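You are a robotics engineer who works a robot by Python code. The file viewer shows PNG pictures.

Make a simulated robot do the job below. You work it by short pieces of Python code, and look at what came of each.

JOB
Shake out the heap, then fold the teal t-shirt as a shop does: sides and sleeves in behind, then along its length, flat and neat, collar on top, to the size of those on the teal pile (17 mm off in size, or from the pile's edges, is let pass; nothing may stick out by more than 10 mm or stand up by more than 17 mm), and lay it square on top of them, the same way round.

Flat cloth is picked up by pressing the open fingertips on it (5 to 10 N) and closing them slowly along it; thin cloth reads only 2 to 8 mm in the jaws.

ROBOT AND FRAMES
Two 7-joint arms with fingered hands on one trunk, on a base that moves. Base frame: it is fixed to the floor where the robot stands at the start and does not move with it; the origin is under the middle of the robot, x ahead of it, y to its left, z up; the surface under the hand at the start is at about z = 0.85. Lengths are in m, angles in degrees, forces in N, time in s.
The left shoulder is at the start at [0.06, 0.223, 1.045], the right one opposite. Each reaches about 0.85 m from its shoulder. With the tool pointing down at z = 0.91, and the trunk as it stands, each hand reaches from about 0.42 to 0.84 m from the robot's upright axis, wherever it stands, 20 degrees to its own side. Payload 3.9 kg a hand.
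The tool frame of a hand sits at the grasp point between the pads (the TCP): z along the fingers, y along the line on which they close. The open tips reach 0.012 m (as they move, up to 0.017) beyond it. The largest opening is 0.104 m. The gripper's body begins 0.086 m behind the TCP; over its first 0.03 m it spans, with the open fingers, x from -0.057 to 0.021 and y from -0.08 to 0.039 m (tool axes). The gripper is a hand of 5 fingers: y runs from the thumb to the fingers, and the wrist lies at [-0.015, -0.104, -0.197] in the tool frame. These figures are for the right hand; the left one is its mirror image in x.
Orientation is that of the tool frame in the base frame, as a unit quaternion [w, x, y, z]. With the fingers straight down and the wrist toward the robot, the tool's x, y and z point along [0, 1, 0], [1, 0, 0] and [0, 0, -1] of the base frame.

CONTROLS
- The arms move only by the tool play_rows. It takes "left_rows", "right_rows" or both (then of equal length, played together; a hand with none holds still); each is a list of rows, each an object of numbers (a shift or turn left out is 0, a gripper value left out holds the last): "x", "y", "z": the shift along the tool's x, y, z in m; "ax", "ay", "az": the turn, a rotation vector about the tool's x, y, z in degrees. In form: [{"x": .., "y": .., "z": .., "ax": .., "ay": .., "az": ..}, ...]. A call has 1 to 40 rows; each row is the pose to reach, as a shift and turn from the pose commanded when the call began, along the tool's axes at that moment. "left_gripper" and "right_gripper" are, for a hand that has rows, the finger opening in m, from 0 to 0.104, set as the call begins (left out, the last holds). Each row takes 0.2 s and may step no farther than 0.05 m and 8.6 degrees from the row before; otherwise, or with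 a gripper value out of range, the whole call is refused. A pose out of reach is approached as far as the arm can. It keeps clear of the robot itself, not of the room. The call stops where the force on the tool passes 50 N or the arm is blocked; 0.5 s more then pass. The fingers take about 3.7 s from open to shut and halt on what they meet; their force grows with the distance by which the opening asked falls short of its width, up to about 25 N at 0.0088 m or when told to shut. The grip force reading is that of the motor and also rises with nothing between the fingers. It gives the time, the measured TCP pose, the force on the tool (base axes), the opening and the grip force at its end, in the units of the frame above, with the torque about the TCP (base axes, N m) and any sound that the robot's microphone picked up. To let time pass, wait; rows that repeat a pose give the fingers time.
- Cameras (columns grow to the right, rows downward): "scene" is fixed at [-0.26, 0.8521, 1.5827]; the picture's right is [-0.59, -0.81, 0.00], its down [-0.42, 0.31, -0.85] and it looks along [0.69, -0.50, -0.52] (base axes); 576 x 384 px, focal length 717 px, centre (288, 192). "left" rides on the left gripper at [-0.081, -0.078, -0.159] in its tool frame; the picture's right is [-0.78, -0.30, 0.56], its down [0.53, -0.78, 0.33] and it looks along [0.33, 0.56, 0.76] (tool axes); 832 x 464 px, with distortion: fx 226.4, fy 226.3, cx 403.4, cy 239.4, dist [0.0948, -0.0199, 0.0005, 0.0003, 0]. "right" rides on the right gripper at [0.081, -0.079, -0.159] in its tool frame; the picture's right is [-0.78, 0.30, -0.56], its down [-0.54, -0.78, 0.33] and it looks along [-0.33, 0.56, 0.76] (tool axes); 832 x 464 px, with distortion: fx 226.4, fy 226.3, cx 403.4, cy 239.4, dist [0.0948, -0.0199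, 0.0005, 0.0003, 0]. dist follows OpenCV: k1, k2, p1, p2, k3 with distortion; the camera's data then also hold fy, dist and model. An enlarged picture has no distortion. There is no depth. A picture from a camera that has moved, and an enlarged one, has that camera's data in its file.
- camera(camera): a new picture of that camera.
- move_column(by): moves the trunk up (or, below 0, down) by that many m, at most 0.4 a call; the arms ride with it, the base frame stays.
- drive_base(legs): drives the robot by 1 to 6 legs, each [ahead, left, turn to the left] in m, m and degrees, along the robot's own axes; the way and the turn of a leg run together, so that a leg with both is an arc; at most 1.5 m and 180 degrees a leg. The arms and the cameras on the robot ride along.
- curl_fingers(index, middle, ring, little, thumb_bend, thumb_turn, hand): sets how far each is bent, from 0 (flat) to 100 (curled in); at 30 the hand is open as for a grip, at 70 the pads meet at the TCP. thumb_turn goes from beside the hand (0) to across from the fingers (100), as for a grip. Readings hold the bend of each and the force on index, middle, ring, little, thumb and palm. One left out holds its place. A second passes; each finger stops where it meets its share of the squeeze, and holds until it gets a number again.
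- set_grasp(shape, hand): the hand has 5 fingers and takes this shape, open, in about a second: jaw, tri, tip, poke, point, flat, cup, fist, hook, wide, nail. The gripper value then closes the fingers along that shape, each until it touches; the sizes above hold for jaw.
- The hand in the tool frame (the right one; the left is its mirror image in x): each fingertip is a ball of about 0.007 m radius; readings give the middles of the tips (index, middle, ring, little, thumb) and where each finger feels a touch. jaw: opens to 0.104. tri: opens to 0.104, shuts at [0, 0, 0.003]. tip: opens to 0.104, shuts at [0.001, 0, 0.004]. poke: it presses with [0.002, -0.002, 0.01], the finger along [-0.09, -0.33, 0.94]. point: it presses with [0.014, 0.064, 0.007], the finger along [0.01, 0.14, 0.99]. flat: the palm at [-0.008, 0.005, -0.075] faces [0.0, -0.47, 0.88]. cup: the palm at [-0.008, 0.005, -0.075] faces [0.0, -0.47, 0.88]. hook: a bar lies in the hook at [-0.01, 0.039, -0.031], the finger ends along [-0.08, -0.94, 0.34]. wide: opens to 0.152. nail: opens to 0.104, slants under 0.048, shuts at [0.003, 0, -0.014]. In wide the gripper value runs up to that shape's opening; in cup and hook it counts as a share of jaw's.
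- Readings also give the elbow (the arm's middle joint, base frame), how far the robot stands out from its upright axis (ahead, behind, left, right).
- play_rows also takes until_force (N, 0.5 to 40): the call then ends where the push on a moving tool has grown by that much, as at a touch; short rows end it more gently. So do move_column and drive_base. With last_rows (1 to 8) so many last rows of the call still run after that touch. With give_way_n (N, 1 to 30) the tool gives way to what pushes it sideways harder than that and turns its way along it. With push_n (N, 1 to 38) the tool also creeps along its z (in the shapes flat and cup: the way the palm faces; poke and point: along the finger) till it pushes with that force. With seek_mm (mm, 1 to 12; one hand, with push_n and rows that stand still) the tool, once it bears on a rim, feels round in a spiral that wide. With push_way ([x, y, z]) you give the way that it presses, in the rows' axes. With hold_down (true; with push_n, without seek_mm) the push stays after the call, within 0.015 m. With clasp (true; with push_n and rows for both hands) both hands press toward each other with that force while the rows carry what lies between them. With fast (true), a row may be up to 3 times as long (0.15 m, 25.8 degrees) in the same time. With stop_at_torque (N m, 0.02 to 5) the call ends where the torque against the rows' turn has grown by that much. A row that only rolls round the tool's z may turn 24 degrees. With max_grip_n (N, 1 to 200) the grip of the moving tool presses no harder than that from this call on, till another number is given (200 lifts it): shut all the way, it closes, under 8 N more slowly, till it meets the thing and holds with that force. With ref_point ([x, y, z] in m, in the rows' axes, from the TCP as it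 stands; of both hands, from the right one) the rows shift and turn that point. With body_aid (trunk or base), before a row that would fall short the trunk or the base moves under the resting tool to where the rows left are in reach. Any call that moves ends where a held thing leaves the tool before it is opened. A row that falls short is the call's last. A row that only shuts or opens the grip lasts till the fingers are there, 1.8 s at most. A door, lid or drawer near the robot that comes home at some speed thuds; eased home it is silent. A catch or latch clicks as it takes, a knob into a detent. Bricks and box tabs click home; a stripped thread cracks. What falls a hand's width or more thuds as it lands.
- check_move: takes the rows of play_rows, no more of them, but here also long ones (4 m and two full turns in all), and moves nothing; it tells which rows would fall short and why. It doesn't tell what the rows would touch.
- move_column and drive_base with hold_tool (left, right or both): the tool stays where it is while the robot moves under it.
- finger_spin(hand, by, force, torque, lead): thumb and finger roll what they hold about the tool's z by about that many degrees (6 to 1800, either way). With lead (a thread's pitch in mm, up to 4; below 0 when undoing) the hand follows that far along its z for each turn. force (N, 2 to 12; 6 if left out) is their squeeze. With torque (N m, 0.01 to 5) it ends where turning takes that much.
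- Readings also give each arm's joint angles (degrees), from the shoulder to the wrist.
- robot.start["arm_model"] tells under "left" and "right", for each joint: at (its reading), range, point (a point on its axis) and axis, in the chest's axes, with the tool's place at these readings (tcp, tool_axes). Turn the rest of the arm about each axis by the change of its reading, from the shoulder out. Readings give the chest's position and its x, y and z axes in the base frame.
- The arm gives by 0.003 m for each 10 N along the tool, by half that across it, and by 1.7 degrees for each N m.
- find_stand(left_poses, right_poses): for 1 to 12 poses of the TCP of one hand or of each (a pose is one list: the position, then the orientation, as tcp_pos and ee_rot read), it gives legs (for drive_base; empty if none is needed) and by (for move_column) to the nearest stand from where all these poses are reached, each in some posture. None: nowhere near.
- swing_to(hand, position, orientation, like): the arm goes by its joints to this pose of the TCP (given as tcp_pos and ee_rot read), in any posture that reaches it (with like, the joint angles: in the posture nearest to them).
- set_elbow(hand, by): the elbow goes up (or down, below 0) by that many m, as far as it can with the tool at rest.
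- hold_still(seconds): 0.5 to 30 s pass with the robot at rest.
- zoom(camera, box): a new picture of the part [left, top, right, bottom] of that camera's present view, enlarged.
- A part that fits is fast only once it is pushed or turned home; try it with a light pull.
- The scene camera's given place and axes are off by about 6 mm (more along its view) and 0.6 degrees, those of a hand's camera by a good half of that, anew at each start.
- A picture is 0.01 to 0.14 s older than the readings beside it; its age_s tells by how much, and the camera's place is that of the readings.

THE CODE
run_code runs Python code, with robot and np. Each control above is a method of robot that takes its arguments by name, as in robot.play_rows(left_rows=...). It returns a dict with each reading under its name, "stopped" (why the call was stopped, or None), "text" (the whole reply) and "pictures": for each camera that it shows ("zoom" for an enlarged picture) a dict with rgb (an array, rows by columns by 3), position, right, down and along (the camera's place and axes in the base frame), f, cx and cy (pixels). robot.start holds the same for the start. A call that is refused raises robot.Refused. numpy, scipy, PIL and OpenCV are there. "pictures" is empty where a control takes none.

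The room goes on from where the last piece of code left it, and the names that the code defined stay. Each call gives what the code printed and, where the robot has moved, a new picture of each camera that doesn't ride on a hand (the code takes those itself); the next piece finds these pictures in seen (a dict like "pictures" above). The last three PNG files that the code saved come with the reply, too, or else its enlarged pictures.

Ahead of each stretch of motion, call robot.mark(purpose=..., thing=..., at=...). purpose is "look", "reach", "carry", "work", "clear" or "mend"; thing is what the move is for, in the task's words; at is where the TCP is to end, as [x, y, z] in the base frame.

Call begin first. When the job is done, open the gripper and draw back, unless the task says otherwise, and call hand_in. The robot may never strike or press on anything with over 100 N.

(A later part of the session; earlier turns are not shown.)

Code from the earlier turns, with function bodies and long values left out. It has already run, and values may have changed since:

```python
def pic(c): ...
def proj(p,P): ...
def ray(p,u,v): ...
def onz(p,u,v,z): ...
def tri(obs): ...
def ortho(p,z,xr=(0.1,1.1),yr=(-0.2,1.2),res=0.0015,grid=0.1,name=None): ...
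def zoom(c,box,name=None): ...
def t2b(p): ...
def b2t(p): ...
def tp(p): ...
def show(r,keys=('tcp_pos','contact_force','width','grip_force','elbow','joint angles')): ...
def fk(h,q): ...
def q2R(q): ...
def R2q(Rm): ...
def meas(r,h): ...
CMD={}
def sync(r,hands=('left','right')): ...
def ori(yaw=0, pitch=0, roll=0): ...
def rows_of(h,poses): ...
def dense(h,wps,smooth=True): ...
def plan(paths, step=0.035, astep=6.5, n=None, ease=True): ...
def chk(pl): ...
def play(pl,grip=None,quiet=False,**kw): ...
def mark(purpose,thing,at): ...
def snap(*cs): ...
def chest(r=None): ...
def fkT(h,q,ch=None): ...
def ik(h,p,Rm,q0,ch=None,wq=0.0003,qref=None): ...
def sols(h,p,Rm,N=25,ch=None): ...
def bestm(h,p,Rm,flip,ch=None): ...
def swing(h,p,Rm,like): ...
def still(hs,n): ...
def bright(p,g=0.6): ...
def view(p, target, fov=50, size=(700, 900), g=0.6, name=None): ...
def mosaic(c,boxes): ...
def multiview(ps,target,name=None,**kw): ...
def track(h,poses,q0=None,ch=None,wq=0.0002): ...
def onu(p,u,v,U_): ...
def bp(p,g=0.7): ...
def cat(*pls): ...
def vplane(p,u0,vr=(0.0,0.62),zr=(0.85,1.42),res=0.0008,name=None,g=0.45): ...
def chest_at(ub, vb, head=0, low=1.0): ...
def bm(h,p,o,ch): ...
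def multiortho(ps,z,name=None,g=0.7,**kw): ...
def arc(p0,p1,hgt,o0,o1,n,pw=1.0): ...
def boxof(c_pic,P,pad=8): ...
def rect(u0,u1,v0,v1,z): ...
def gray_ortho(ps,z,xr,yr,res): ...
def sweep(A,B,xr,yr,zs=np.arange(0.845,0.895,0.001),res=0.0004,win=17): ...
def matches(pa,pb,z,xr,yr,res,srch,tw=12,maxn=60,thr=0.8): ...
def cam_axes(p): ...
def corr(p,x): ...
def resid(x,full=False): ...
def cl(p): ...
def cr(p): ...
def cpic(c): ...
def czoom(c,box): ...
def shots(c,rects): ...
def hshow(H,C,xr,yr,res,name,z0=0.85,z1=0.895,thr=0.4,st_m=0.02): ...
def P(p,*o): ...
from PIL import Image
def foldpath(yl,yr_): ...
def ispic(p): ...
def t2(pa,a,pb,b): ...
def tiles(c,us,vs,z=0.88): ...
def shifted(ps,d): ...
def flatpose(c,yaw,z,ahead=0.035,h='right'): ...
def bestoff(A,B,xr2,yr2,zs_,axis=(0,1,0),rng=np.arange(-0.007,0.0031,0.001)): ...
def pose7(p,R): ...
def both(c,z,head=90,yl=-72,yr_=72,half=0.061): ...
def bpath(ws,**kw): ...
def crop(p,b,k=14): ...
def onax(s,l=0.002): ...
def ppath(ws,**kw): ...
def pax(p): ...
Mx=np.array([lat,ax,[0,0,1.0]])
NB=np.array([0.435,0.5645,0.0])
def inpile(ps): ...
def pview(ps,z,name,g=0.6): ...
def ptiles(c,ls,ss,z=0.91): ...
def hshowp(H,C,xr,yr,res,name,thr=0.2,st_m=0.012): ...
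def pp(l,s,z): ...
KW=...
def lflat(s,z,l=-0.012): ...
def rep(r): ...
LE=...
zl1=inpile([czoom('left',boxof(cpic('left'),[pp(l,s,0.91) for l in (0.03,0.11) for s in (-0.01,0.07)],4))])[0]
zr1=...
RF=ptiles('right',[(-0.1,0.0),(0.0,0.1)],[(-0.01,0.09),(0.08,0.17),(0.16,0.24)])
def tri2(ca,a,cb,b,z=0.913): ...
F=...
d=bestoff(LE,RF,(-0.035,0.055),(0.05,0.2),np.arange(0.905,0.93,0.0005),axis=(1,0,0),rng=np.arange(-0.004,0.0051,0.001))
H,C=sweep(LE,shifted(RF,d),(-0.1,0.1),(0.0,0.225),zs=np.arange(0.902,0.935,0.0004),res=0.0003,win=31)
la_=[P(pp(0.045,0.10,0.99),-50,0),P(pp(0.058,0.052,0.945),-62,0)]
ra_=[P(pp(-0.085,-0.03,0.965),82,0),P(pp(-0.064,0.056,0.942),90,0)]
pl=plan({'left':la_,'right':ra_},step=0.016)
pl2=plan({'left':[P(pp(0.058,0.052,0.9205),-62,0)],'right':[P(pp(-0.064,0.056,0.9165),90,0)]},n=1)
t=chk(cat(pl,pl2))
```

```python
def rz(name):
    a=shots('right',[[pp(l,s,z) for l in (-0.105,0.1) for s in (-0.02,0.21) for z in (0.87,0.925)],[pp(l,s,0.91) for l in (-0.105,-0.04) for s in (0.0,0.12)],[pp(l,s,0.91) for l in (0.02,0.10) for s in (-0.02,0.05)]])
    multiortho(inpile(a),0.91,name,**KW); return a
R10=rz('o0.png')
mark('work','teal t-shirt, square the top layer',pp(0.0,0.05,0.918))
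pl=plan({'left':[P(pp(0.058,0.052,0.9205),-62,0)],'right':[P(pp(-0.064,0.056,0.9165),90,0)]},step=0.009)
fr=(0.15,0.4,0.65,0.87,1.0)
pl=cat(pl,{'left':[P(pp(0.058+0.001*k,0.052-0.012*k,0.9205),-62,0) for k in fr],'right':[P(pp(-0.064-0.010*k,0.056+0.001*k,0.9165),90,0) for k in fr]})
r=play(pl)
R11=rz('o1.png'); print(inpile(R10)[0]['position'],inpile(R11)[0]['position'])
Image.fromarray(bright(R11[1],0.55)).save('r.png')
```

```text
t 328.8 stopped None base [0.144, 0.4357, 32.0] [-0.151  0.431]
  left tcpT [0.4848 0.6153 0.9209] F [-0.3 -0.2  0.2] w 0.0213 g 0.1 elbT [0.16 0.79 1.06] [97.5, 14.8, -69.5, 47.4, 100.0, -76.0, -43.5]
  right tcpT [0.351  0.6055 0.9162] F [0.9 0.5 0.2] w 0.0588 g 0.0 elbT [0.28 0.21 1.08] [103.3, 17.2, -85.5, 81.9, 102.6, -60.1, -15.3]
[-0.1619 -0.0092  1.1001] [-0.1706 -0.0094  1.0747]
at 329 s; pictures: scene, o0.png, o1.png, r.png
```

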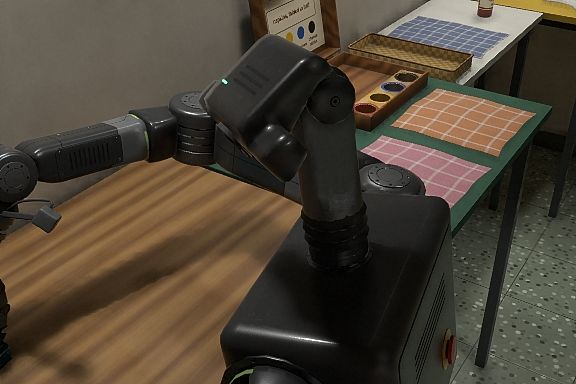

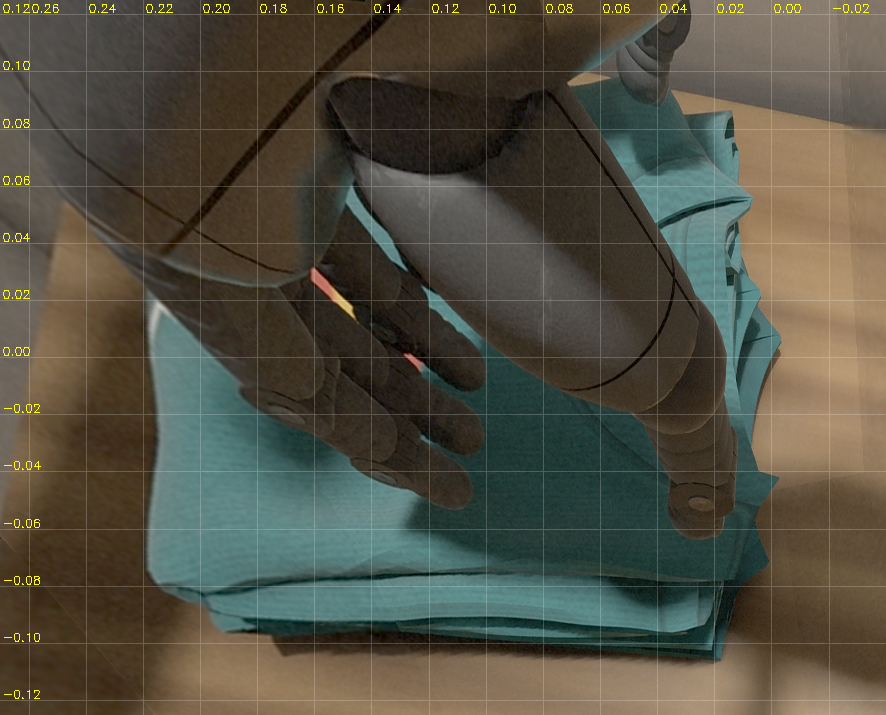

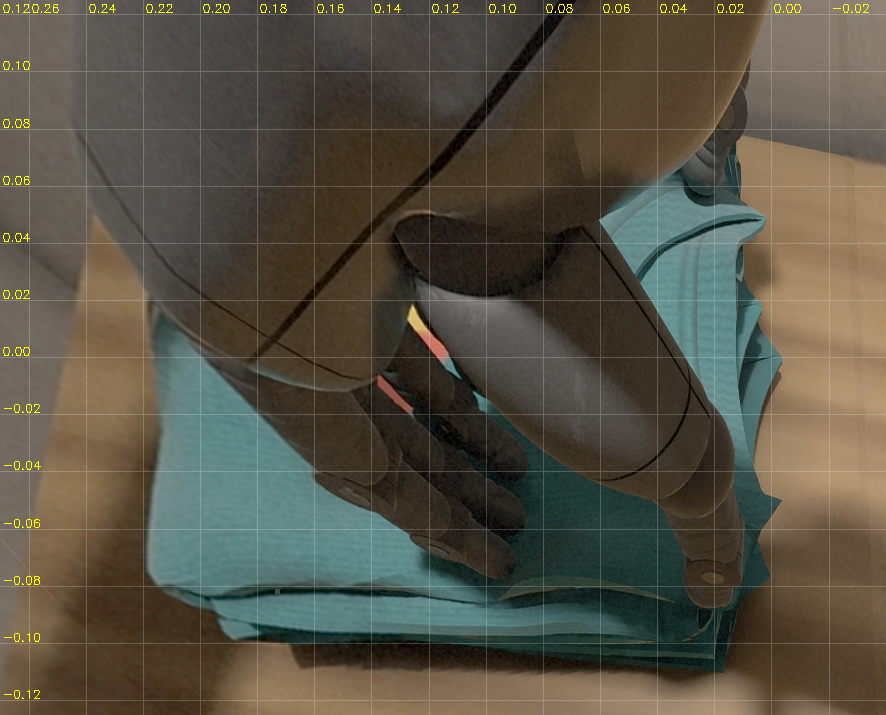

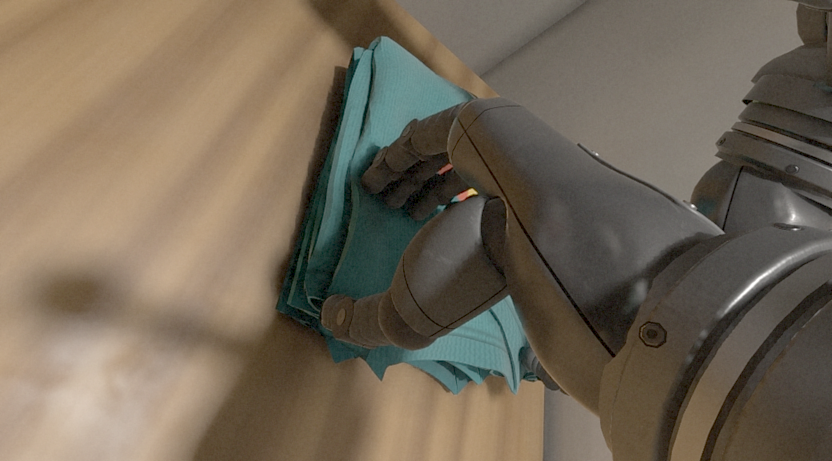

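```python
Image.fromarray(bright(R11[3],0.5)).save('r.png')
LF=ptiles('left',[(0.02,0.11)],[(-0.02,0.07),(0.06,0.16)]); multiortho(LF,0.912,'o.png',**KW); print(LF[0]['position'])
Image.fromarray(bright(LF[1],0.5)).save('l.png')
```

```text
[-0.0422  0.092   1.0815]
at 331 s; pictures: r.png, o.png, l.png
```

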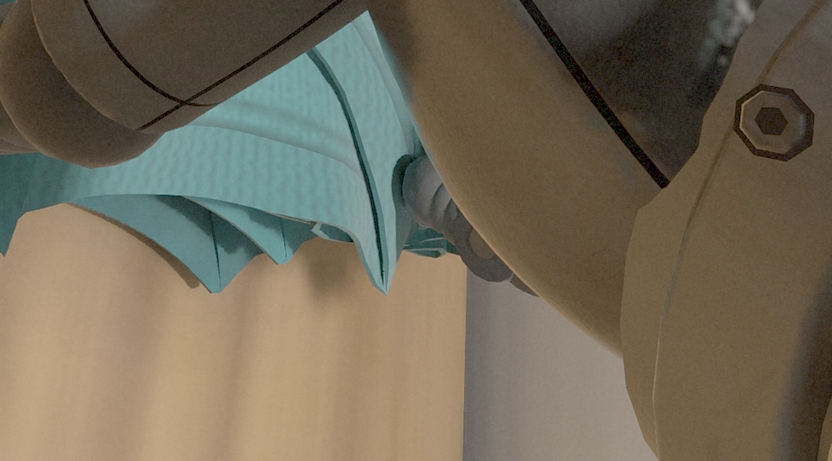

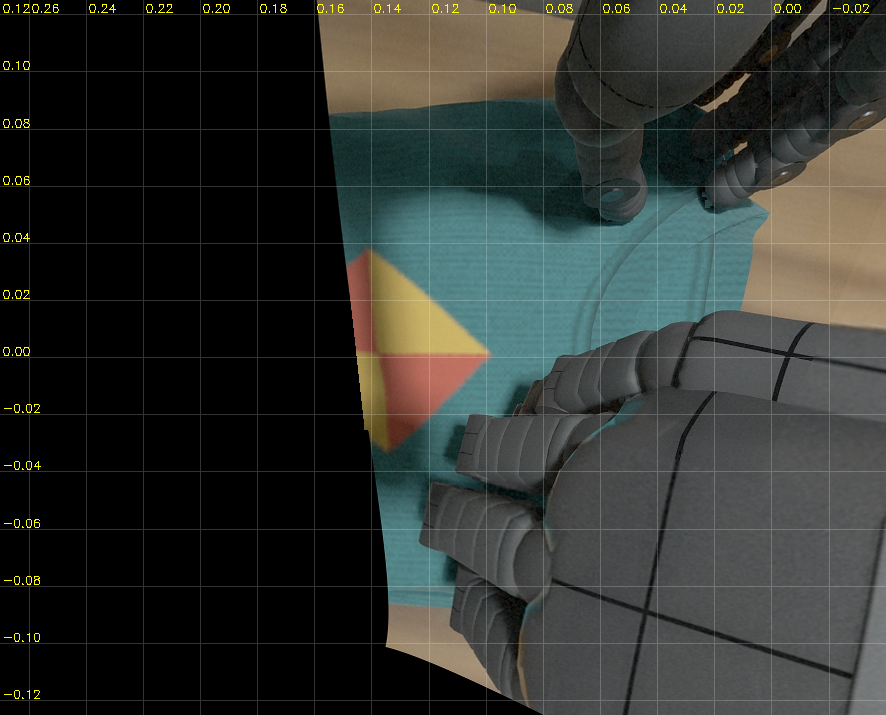

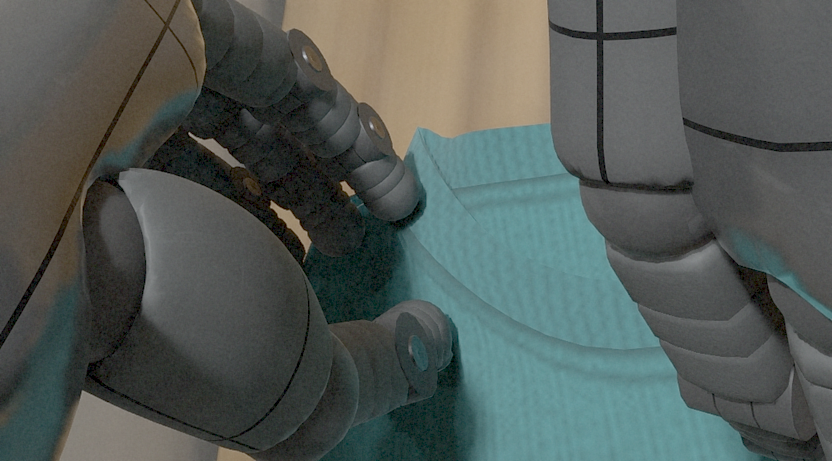

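```python
pl={'left':[P(pp(0.059,0.040,0.9185),-62,0)]+[P(pp(0.0595,0.040-0.0075*k,0.918),-62,0) for k in (0.3,0.7,1.0,1.0)]}
r=play(pl)
LF=ptiles('left',[(0.02,0.11)],[(-0.02,0.07),(0.06,0.16)]); multiortho(LF,0.912,'o0.png',**KW)
pL,RL=CMD['left']; pR,RR=CMD['right']
pl=plan({'left':[(pL+[0,0,0.035],RL),P((0.44,0.69,0.995),-48,0),P((0.385,0.785,1.015),-30,0)],
         'right':[(pR+[0,0,0.035],RR),P((0.315,0.49,0.97),80,0),P((0.275,0.37,0.955),66,0)]},step=0.03)
t=chk(pl); print(t[:100])
if t.startswith('every row'):
    mark('clear','teal t-shirt',(0.385,0.785,1.015))
    r=play(pl,grip={'left':0.08,'right':0.08})
    LE=ptiles('left',[(-0.1,0.0),(0.0,0.1)],[(-0.01,0.09),(0.08,0.17),(0.16,0.24)]); multiortho(LE,0.913,'o1.png',**KW)
    RF=ptiles('right',[(-0.1,0.0),(0.0,0.1)],[(-0.01,0.09),(0.08,0.17),(0.16,0.24)]); multiortho(RF,0.913,'o2.png',**KW)
    print(LE[0]['position'],RF[0]['position'])
```

```text
t 332.1 stopped None base [0.144, 0.4357, 32.0] [-0.151  0.431]
  left tcpT [0.4864 0.6082 0.9179] F [-0.2 -0.   0.6] w 0.0213 g 0.1 elbT [0.16 0.79 1.05] [97.3, 14.0, -69.5, 46.9, 99.6, -75.6, -43.3]
  right tcpT [0.3511 0.6055 0.9161] F [1.  0.5 0.2] w 0.0588 g 0.1 elbT [0.28 0.21 1.08] [103.2, 17.2, -85.5, 81.8, 102.7, -60.2, -15.3]
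every row is in reach
left fingertips at the last pose, as now bent (base frame): [[0.537, 0.947, 1.
t 335.0 stopped None base [0.144, 0.4357, 32.0] [-0.151  0.431]
  left tcpT [0.3845 0.7847 1.0162] F [ 0.  -0.5  0.4] w 0.0798 g 0.0 elbT [0.04 0.93 1.09] [106.3, 48.5, -71.8, 81.3, 95.9, -77.0, -7.7]
  right tcpT [0.275  0.3699 0.9552] F [0.5 0.  0.1] w 0.0783 g 0.0 elbT [ 0.16 -0.02  1.1 ] [111.9, 62.7, -84.0, 127.4, 97.6, -63.8, 13.6]
[-0.1199  0.2166  1.1765] [-0.31   -0.1795  1.1143]
at 335 s; pictures: scene, o0.png, o1.png, o2.png
```

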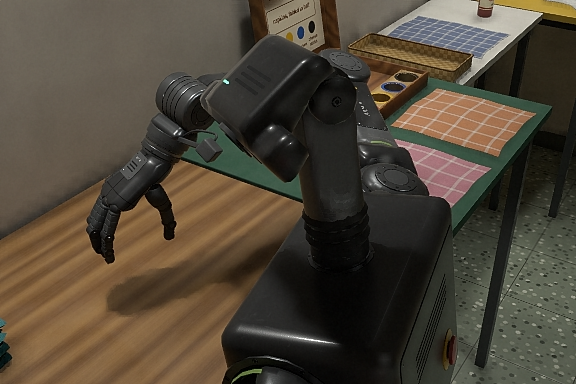

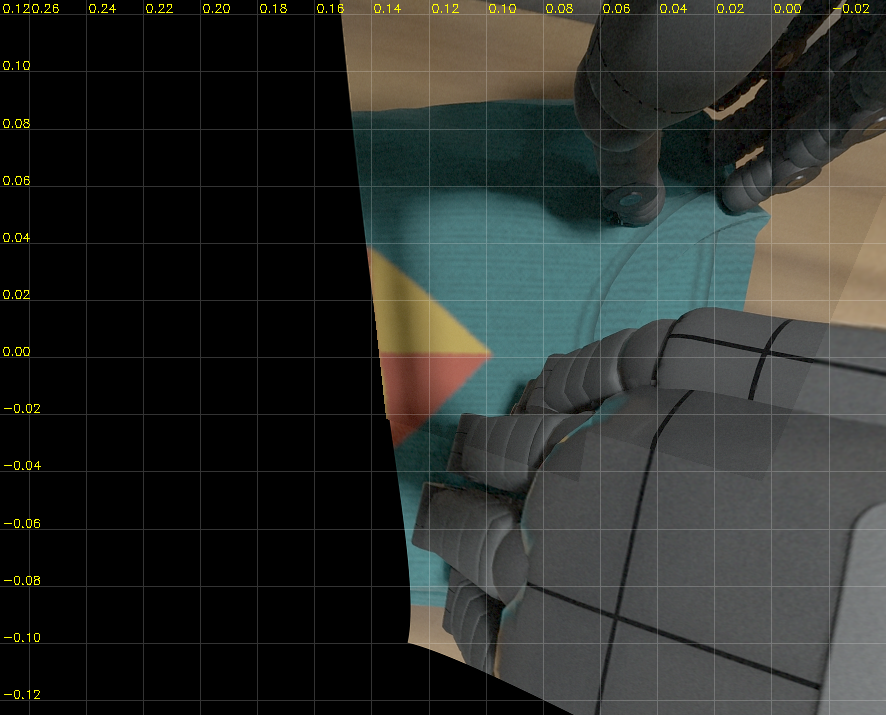

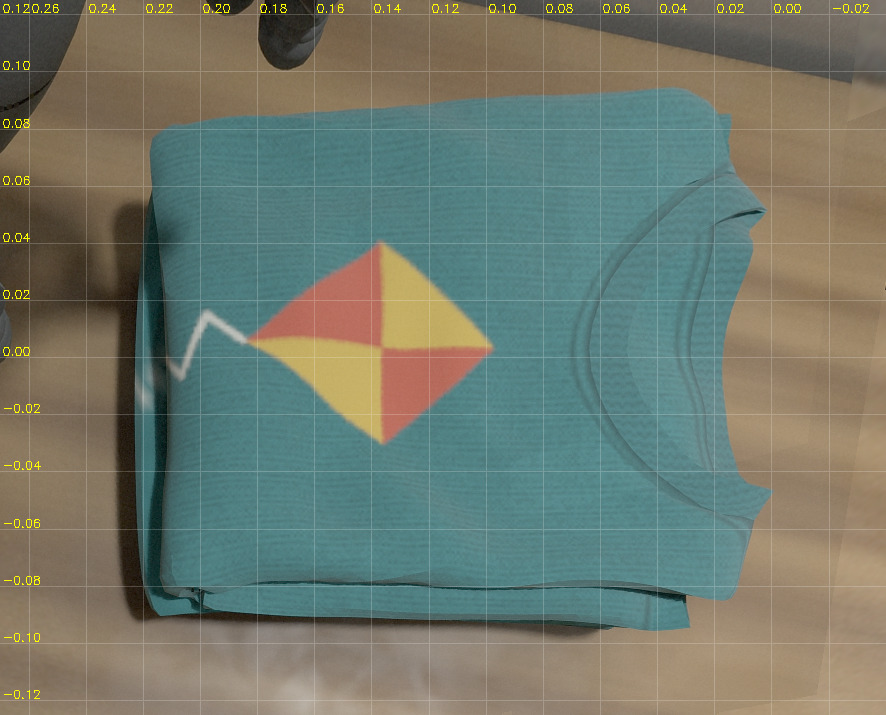

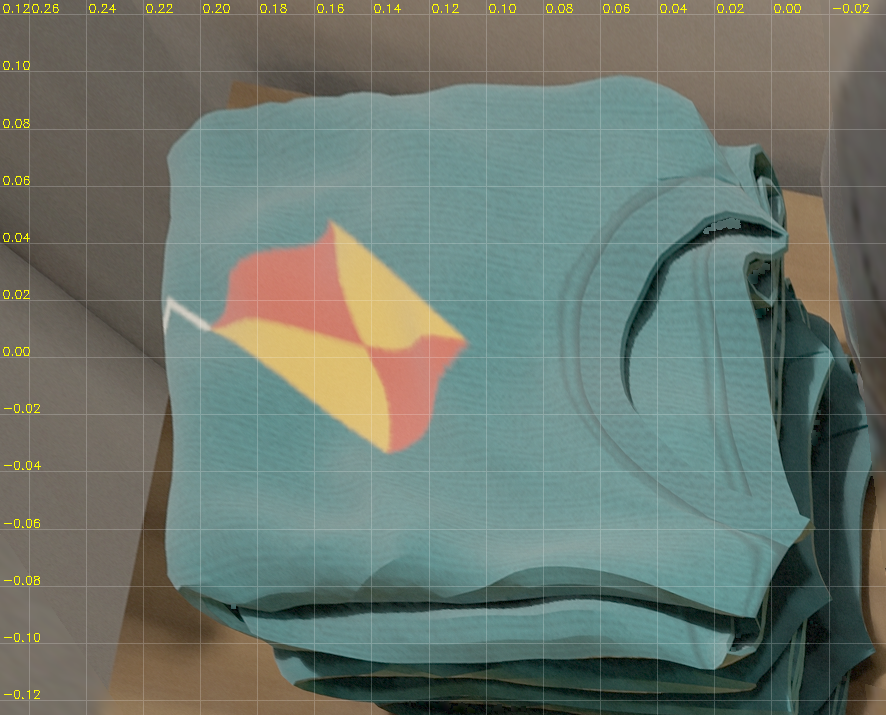

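```python
F={'cross':((0.003,0.1365),(0.004,0.142)),'kite far':((0.0405,0.137),(0.048,0.1545)),'kite near':((-0.0305,0.136),(-0.033,0.1345)),
'far sh':((0.089,0.024),(0.089,0.028)),'far hem':((0.085,0.014),(0.074,0.005)),'near sh':((-0.084,0.015),(-0.091,0.007)),
'neckA':((-0.046,0.0),(-0.057,-0.013)),'neckB':((0.0515,0.002),(0.043,-0.005)),'near hem':((-0.0945,0.029),(-0.108,0.017)),'fold near':((-0.078,0.213),(-0.078,0.211)),'fold far':((0.078,0.216),(0.075,0.209))}
for k,v in F.items(): print(k,*tri2(LE[0]['position'],v[0],RF[0]['position'],v[1]))
d=bestoff(LE,RF,(-0.035,0.055),(0.05,0.2),np.arange(0.905,0.93,0.0005),axis=(1,0,0),rng=np.arange(-0.002,0.0051,0.001))
H,C=sweep(LE,shifted(RF,d),(-0.1,0.1),(0.0,0.225),zs=np.arange(0.902,0.932,0.0004),res=0.0003,win=35)
hshow(H-0.041,C,(-0.1,0.1),(0.0,0.225),0.0003,'h.png',z0=0.86,z1=0.9,thr=0.15,st_m=0.014)
z3=czoom('right',boxof(cpic('right'),[pp(l,s,z) for l in (-0.1,0.1) for s in (-0.02,0.23) for z in (0.85,0.93)],4)); Image.fromarray(bright(z3,0.55)).save('r.png')
st=robot.start['pictures']['scene']['rgb']; Image.fromarray(np.hstack([st,cpic('scene')['rgb']])).save('s.png')
```

```text
cross [0.0009 0.1378 0.9158] 0.0016
kite far [0.034  0.1403 0.9219] 0.0021
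kite near [-0.0308  0.1361  0.9121] 0.0013
far sh [0.0865 0.0262 0.915 ] 0.0015
far hem [0.088  0.0108 0.9071] 0.0028
near sh [-0.0841  0.0118  0.9078] 0.002
neckA [-0.0447 -0.0059  0.9045] 0.0024
neckB [ 0.0533 -0.0007  0.9083] 0.0023
near hem [-0.0961  0.025   0.9046] 0.0057
fold near [-0.0775  0.2128  0.9121] 0.0009
fold far [0.0812 0.2158 0.9093] 0.0009
offset 0.003 [0.38 0.41 0.42 0.44 0.49 0.54 0.49 0.44]
at 335 s; pictures: h.png, r.png, s.png
```

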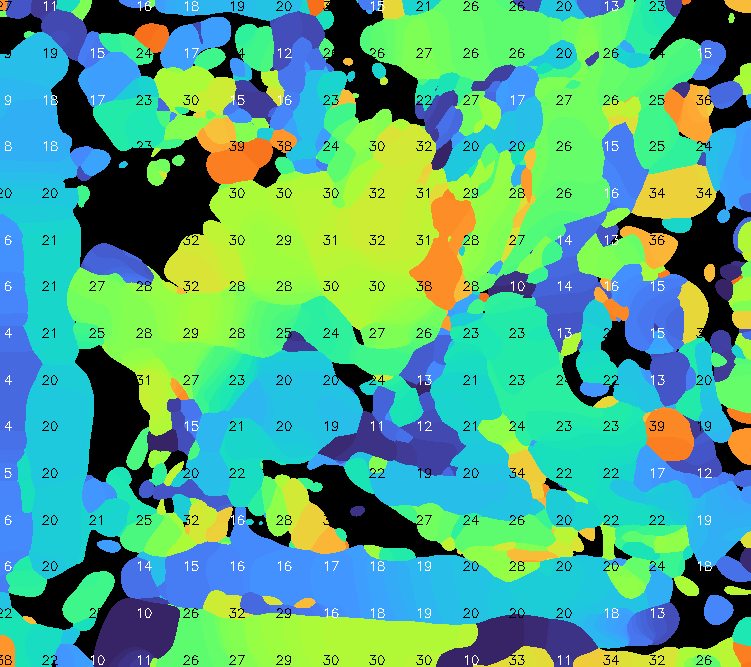

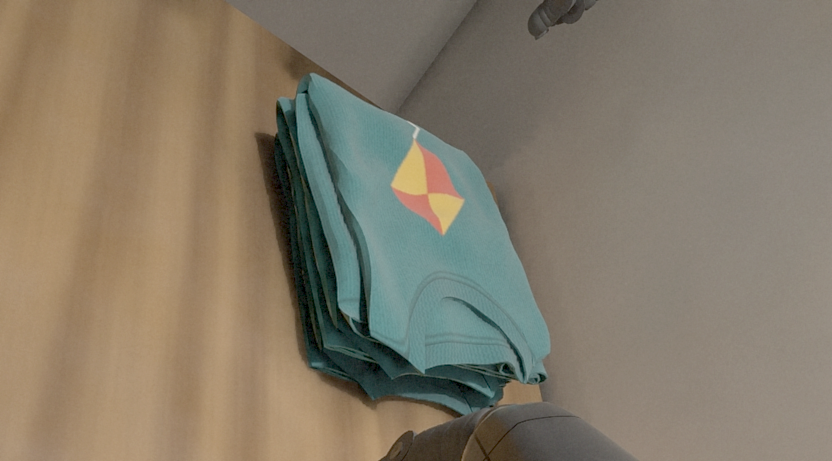

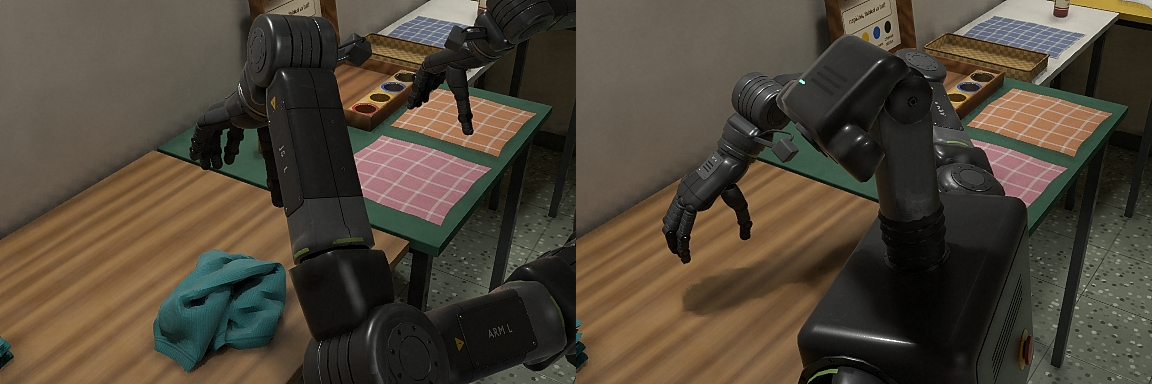

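```python
pl=plan({'right':[P(pp(-0.085,-0.03,0.962),85,0),P(pp(-0.051,0.080,0.945),97,0)]},step=0.035)
CMD0=dict(CMD); CMD['right']=pl['right'][-1]
pl2=plan({'right':[P(pp(-0.051,0.080,0.9155),97,0)]},step=0.01); CMD.update(CMD0)
pl3={'right':[P(pp(-0.051-0.011*k,0.080,0.9155),97,0) for k in (0.15,0.4,0.65,0.87,1.0,1.0)]}
pl=cat(pl,pl2,pl3); t=chk(pl); print(len(pl['right']),t[:100])
if t.startswith('every row'):
    mark('work','teal t-shirt, square the top layer',pp(-0.062,0.08,0.9155))
    r=play(pl)
    LG=ptiles('left',[(-0.1,0.0),(0.0,0.1)],[(-0.01,0.09),(0.08,0.17),(0.16,0.24)]); multiortho(LG,0.913,'o.png',**KW)
    R12=rz('o1.png'); print(inpile(R12)[0]['position'])
```

```text
22 every row is in reach
right fingertips at the last pose, as now bent (base frame): [[0.523, 0.841, 0
t 339.9 stopped None base [0.144, 0.4357, 32.0] [-0.151  0.431]
  left tcpT [0.3842 0.7854 1.0155] F [ 0.1 -0.5  0.2] w 0.0798 g 0.1 elbT [0.03 0.94 1.09] [106.2, 48.5, -71.8, 81.6, 95.9, -77.1, -7.5]
  right tcpT [0.358  0.6309 0.9159] F [0.8 0.3 0.4] w 0.0783 g 0.1 elbT [0.27 0.25 1.08] [102.0, 11.2, -83.7, 71.9, 106.9, -63.8, -27.2]
[-0.1503  0.0029  1.0744]
at 340 s; pictures: scene, o.png, o1.png
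```

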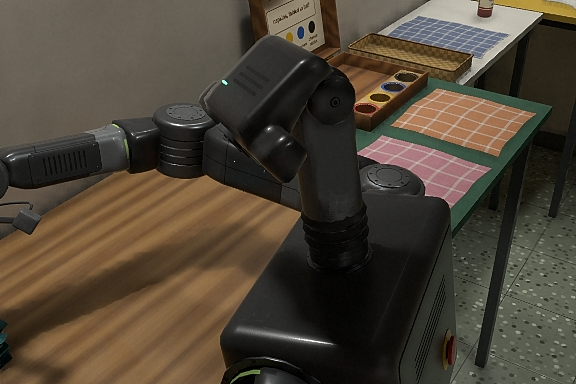

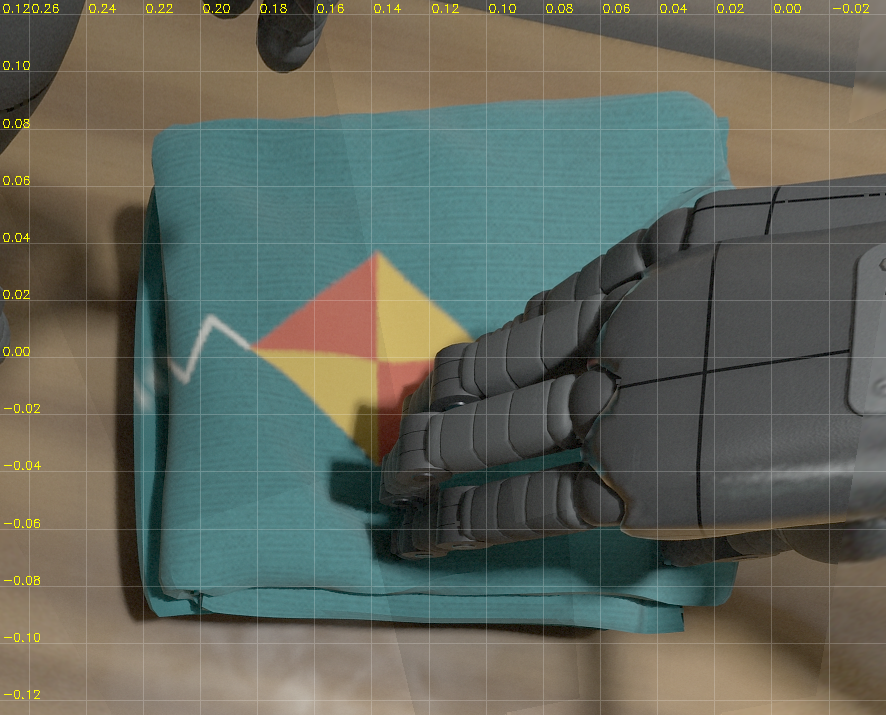

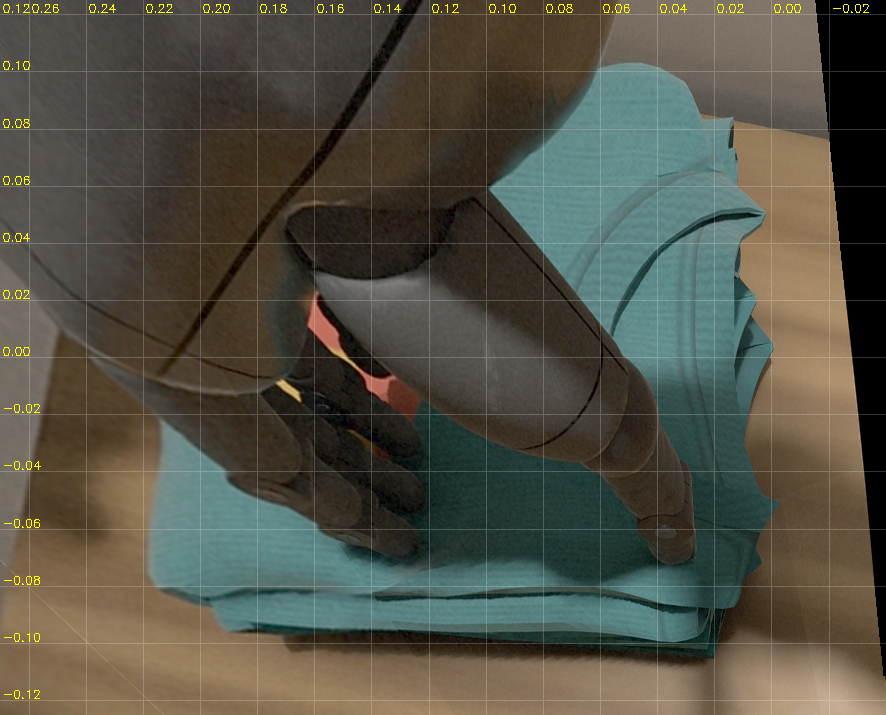

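```python
pl={'right':[P(pp(-0.062,0.080,0.913),97,0)]+[P(pp(-0.062-0.008*k,0.080,0.9125),97,0) for k in (0.3,0.7,1.0,1.0)]}
r=play(pl)
LG=ptiles('left',[(-0.1,0.0),(0.0,0.1)],[(-0.01,0.09),(0.08,0.17),(0.16,0.24)]); multiortho(LG,0.913,'o.png',**KW)
R12=rz('o1.png'); print(inpile(R12)[0]['position'])
```

```text
t 341.4 stopped None base [0.144, 0.4357, 32.0] [-0.151  0.431]
  left tcpT [0.3842 0.7853 1.0156] F [ 0.1 -0.5  0.2] w 0.0798 g 0.1 elbT [0.03 0.94 1.09] [106.2, 48.5, -71.8, 81.6, 95.9, -77.1, -7.5]
  right tcpT [0.3504 0.6284 0.9132] F [0.7 0.4 1.4] w 0.0792 g 3.8 elbT [0.28 0.24 1.07] [101.8, 12.1, -83.9, 74.5, 106.1, -63.0, -25.6]
[-0.1583  0.0023  1.0716]
at 343 s; pictures: scene, o.png, o1.png
```

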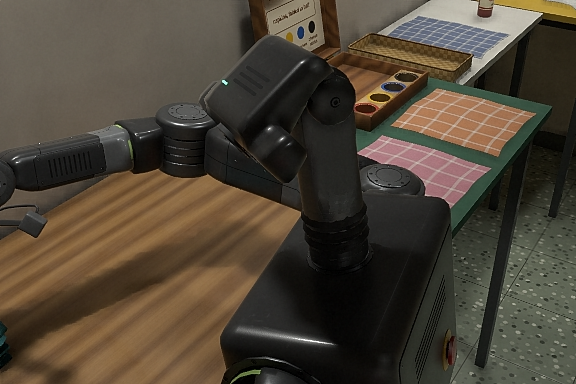

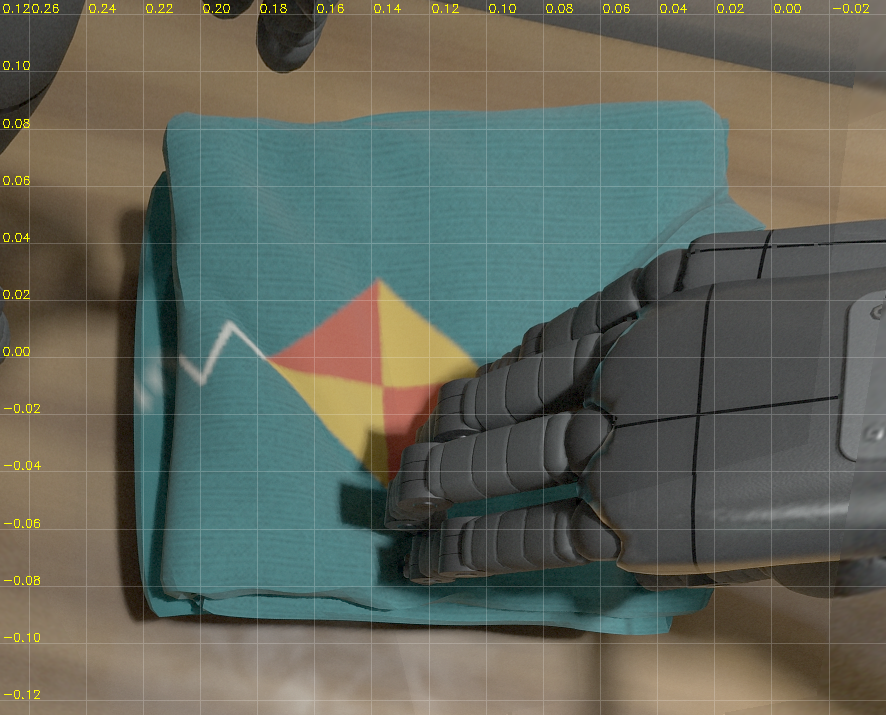

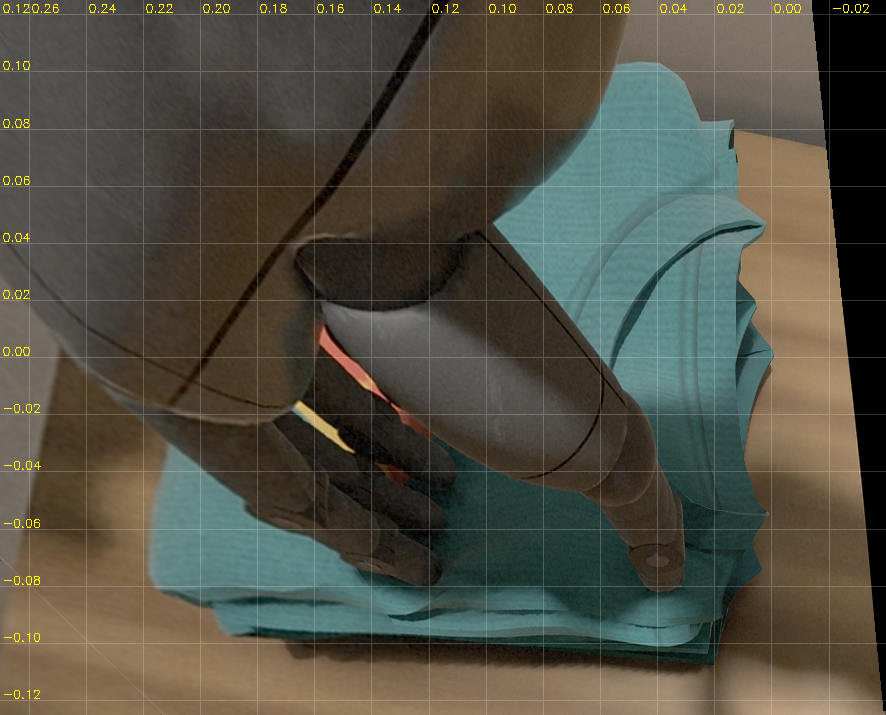

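```python
pR,RR=CMD['right']
pl=plan({'right':[(pR+[0,0,0.04],RR),P((0.31,0.49,0.972),82,0),P((0.275,0.37,0.955),66,0)]},step=0.03)
t=chk(pl); print(t[:100])
if t.startswith('every row'):
    mark('clear','teal t-shirt',(0.275,0.37,0.955))
    r=play(pl)
    LE=ptiles('left',[(-0.1,0.0),(0.0,0.1)],[(-0.01,0.09),(0.08,0.17),(0.16,0.24)]); multiortho(LE,0.913,'o1.png',**KW)
    RF=ptiles('right',[(-0.1,0.0),(0.0,0.1)],[(-0.01,0.09),(0.08,0.17),(0.16,0.24)]); multiortho(RF,0.913,'o2.png',**KW)
    print(LE[0]['position'],RF[0]['position'])
    d=bestoff(LE,RF,(-0.035,0.055),(0.05,0.2),np.arange(0.905,0.93,0.0005),axis=(1,0,0),rng=np.arange(-0.001,0.0061,0.001))
    H,C=sweep(LE,shifted(RF,d),(-0.1,0.1),(0.0,0.225),zs=np.arange(0.902,0.934,0.0004),res=0.0003,win=35)
    hshow(H-0.041,C,(-0.1,0.1),(0.0,0.225),0.0003,'h.png',z0=0.86,z1=0.9,thr=0.15,st_m=0.014)
```

```text
every row is in reach
right fingertips at the last pose, as now bent (base frame): [[0.56, 0.571, 0.
t 348.6 stopped None base [0.144, 0.4357, 32.0] [-0.151  0.431]
  left tcpT [0.3844 0.7842 1.0158] F [ 0.  -0.4  0.1] w 0.0798 g 0.0 elbT [0.04 0.93 1.09] [106.3, 48.4, -71.8, 81.3, 96.0, -77.1, -7.7]
  right tcpT [0.2742 0.3693 0.9548] F [ 0.8  0.3 -0.2] w 0.0819 g 0.0 elbT [ 0.16 -0.02  1.1 ] [112.6, 63.0, -84.8, 127.8, 97.5, -63.3, 13.8]
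[-0.1201  0.2164  1.176 ] [-0.3116 -0.1796  1.1135]
offset 0.0019 [0.42 0.44 0.48 0.54 0.46 0.45 0.43 0.42]
at 349 s; pictures: scene, o1.png, o2.png, h.png
```

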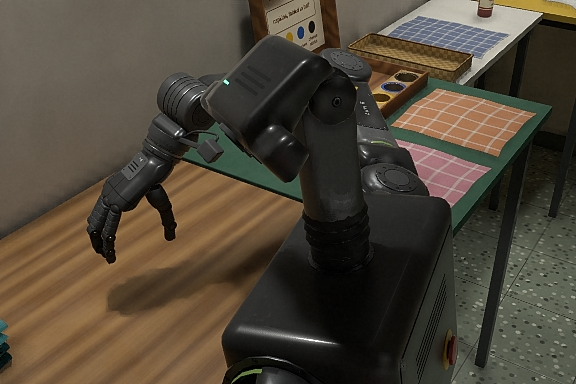

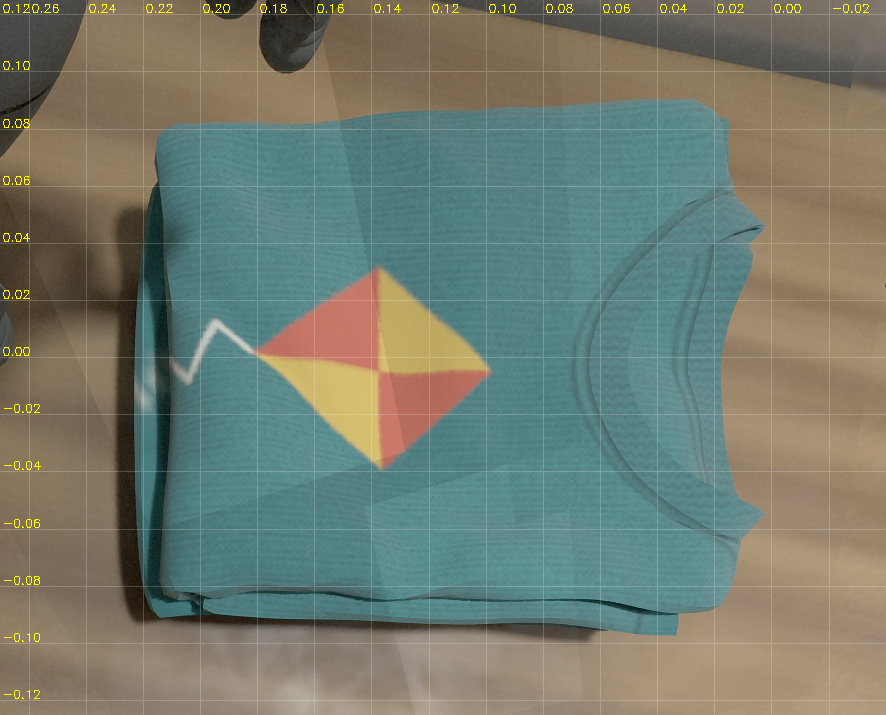

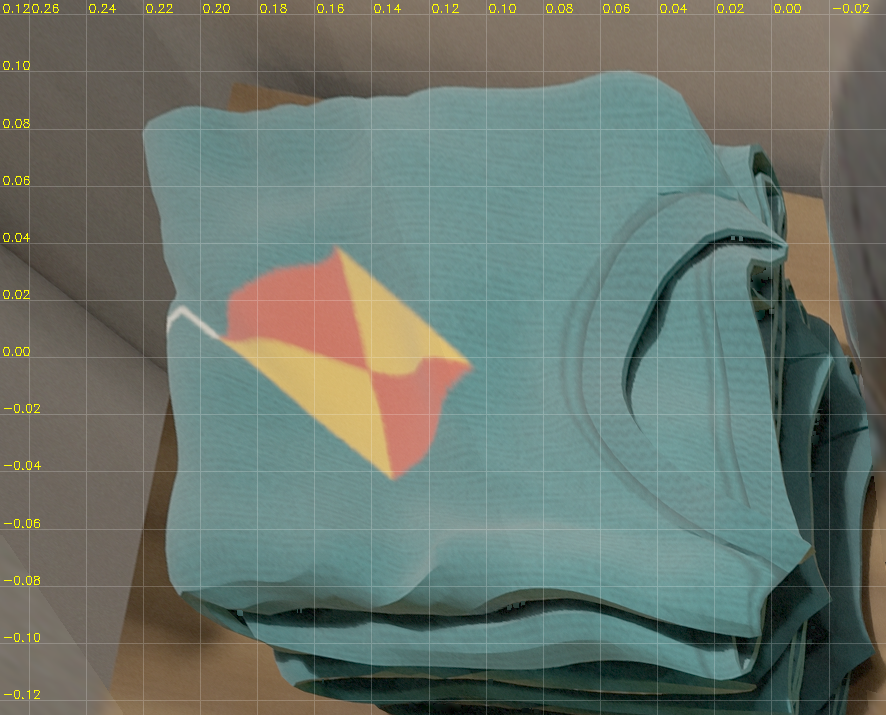

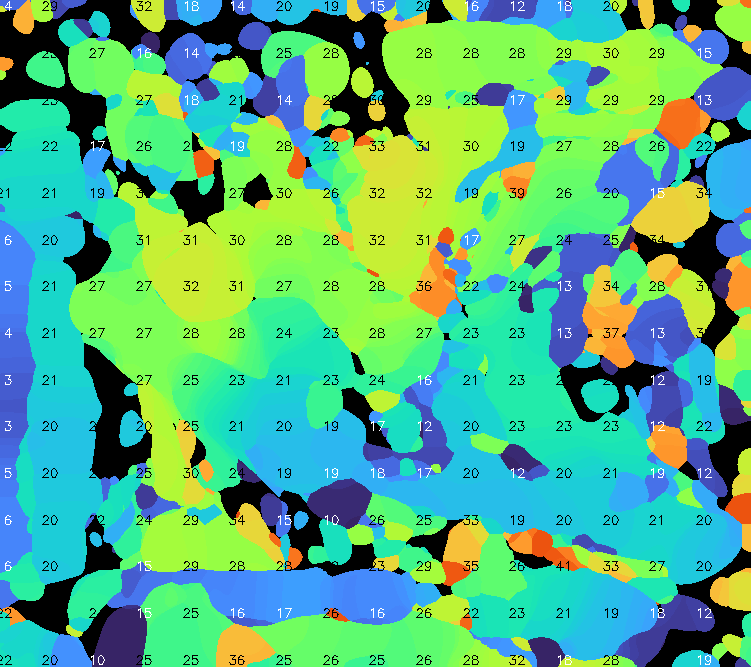

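```python
pl=plan({'left':[P((0.31,0.70,1.035),-30,0),P((0.215,0.61,1.04),-30,0)]},step=0.035)
tr=track('left',pl['left']); print([fkT('left',q)[2][3].round(2).tolist() for q,e,a in tr][::2])
t=chk(pl); print(t[:100])
if t.startswith('every row') and max(fkT('left',q)[2][3][1] for q,e,a in tr)<0.96:
    mark('clear','teal t-shirt',(0.215,0.61,1.04))
    r=play(pl)
    ps=shots('left',[[pp(l,s,z) for l in (-0.11,0.11) for s in (-0.03,0.24) for z in (0.85,0.93)]]); Image.fromarray(bright(ps[-1],0.6)).save('l.png')
    Image.fromarray(bright(ps[0],0.6)).save('l0.png')
    Image.fromarray(bright(cpic('right'),0.6)).save('r.png')
```

```text
[[0.03, 0.93, 1.09], [0.02, 0.94, 1.1], [0.02, 0.94, 1.1], [0.01, 0.94, 1.11], [0.02, 0.94, 1.12]]
every row is in reach
left fingertips at the last pose, as now bent (base frame): [[0.469, 0.718, 1.
t 351.0 stopped None base [0.144, 0.4357, 32.0] [-0.151  0.431]
  left tcpT [0.2134 0.6092 1.0394] F [ 0.1 -0.6  0. ] w 0.0798 g 0.0 elbT [0.03 0.94 1.12] [114.7, 49.0, -68.2, 125.4, 94.9, -81.6, 39.0]
  right tcpT [0.2744 0.3691 0.9547] F [ 0.6  0.3 -0.3] w 0.0819 g 0.2 elbT [ 0.16 -0.02  1.1 ] [112.6, 62.9, -84.8, 127.6, 97.5, -63.3, 13.7]
at 351 s; pictures: scene, l.png, l0.png, r.png
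```

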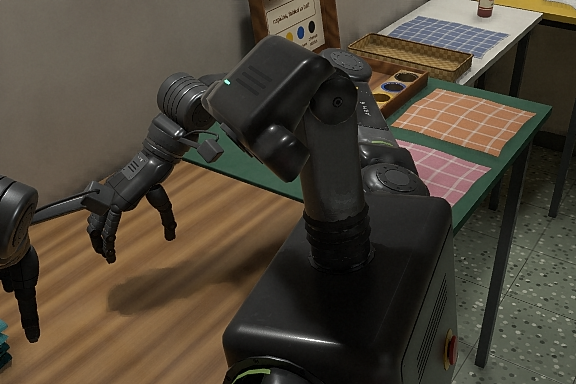

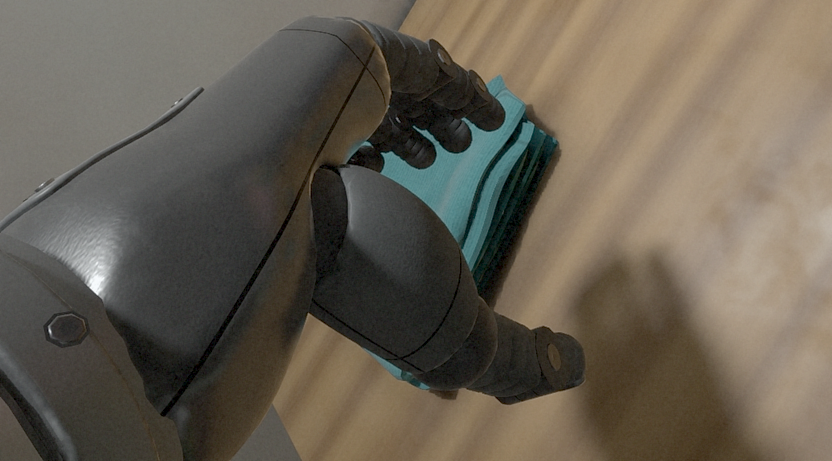

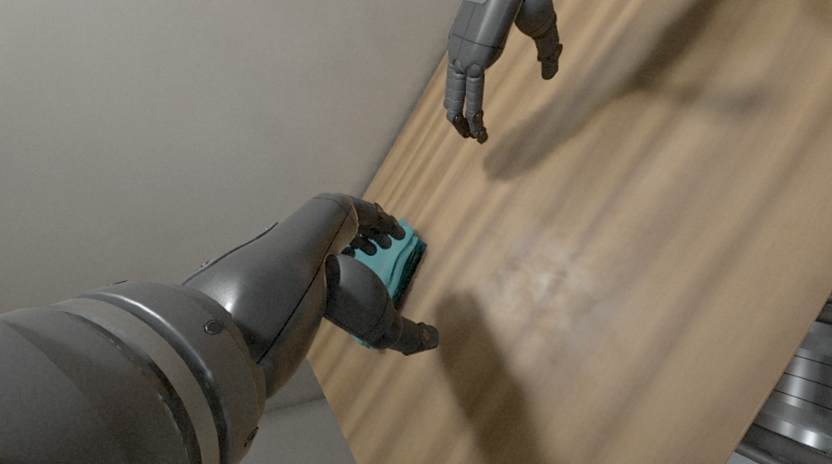

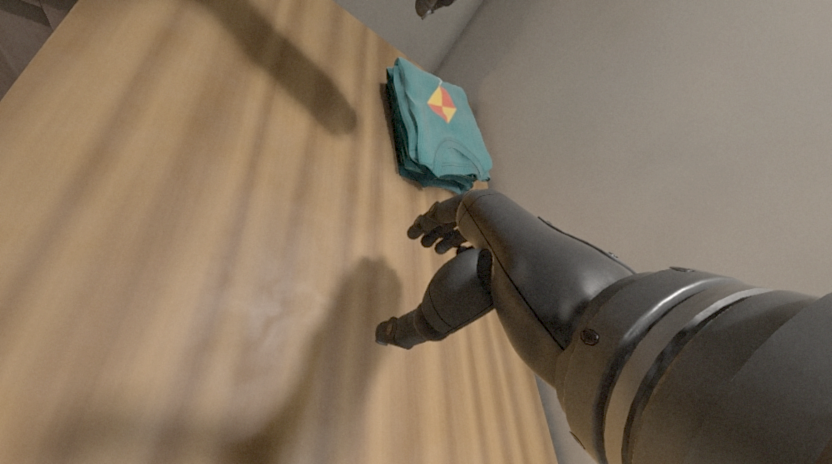

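Request:
hand_in()

```text
Handed in.
```

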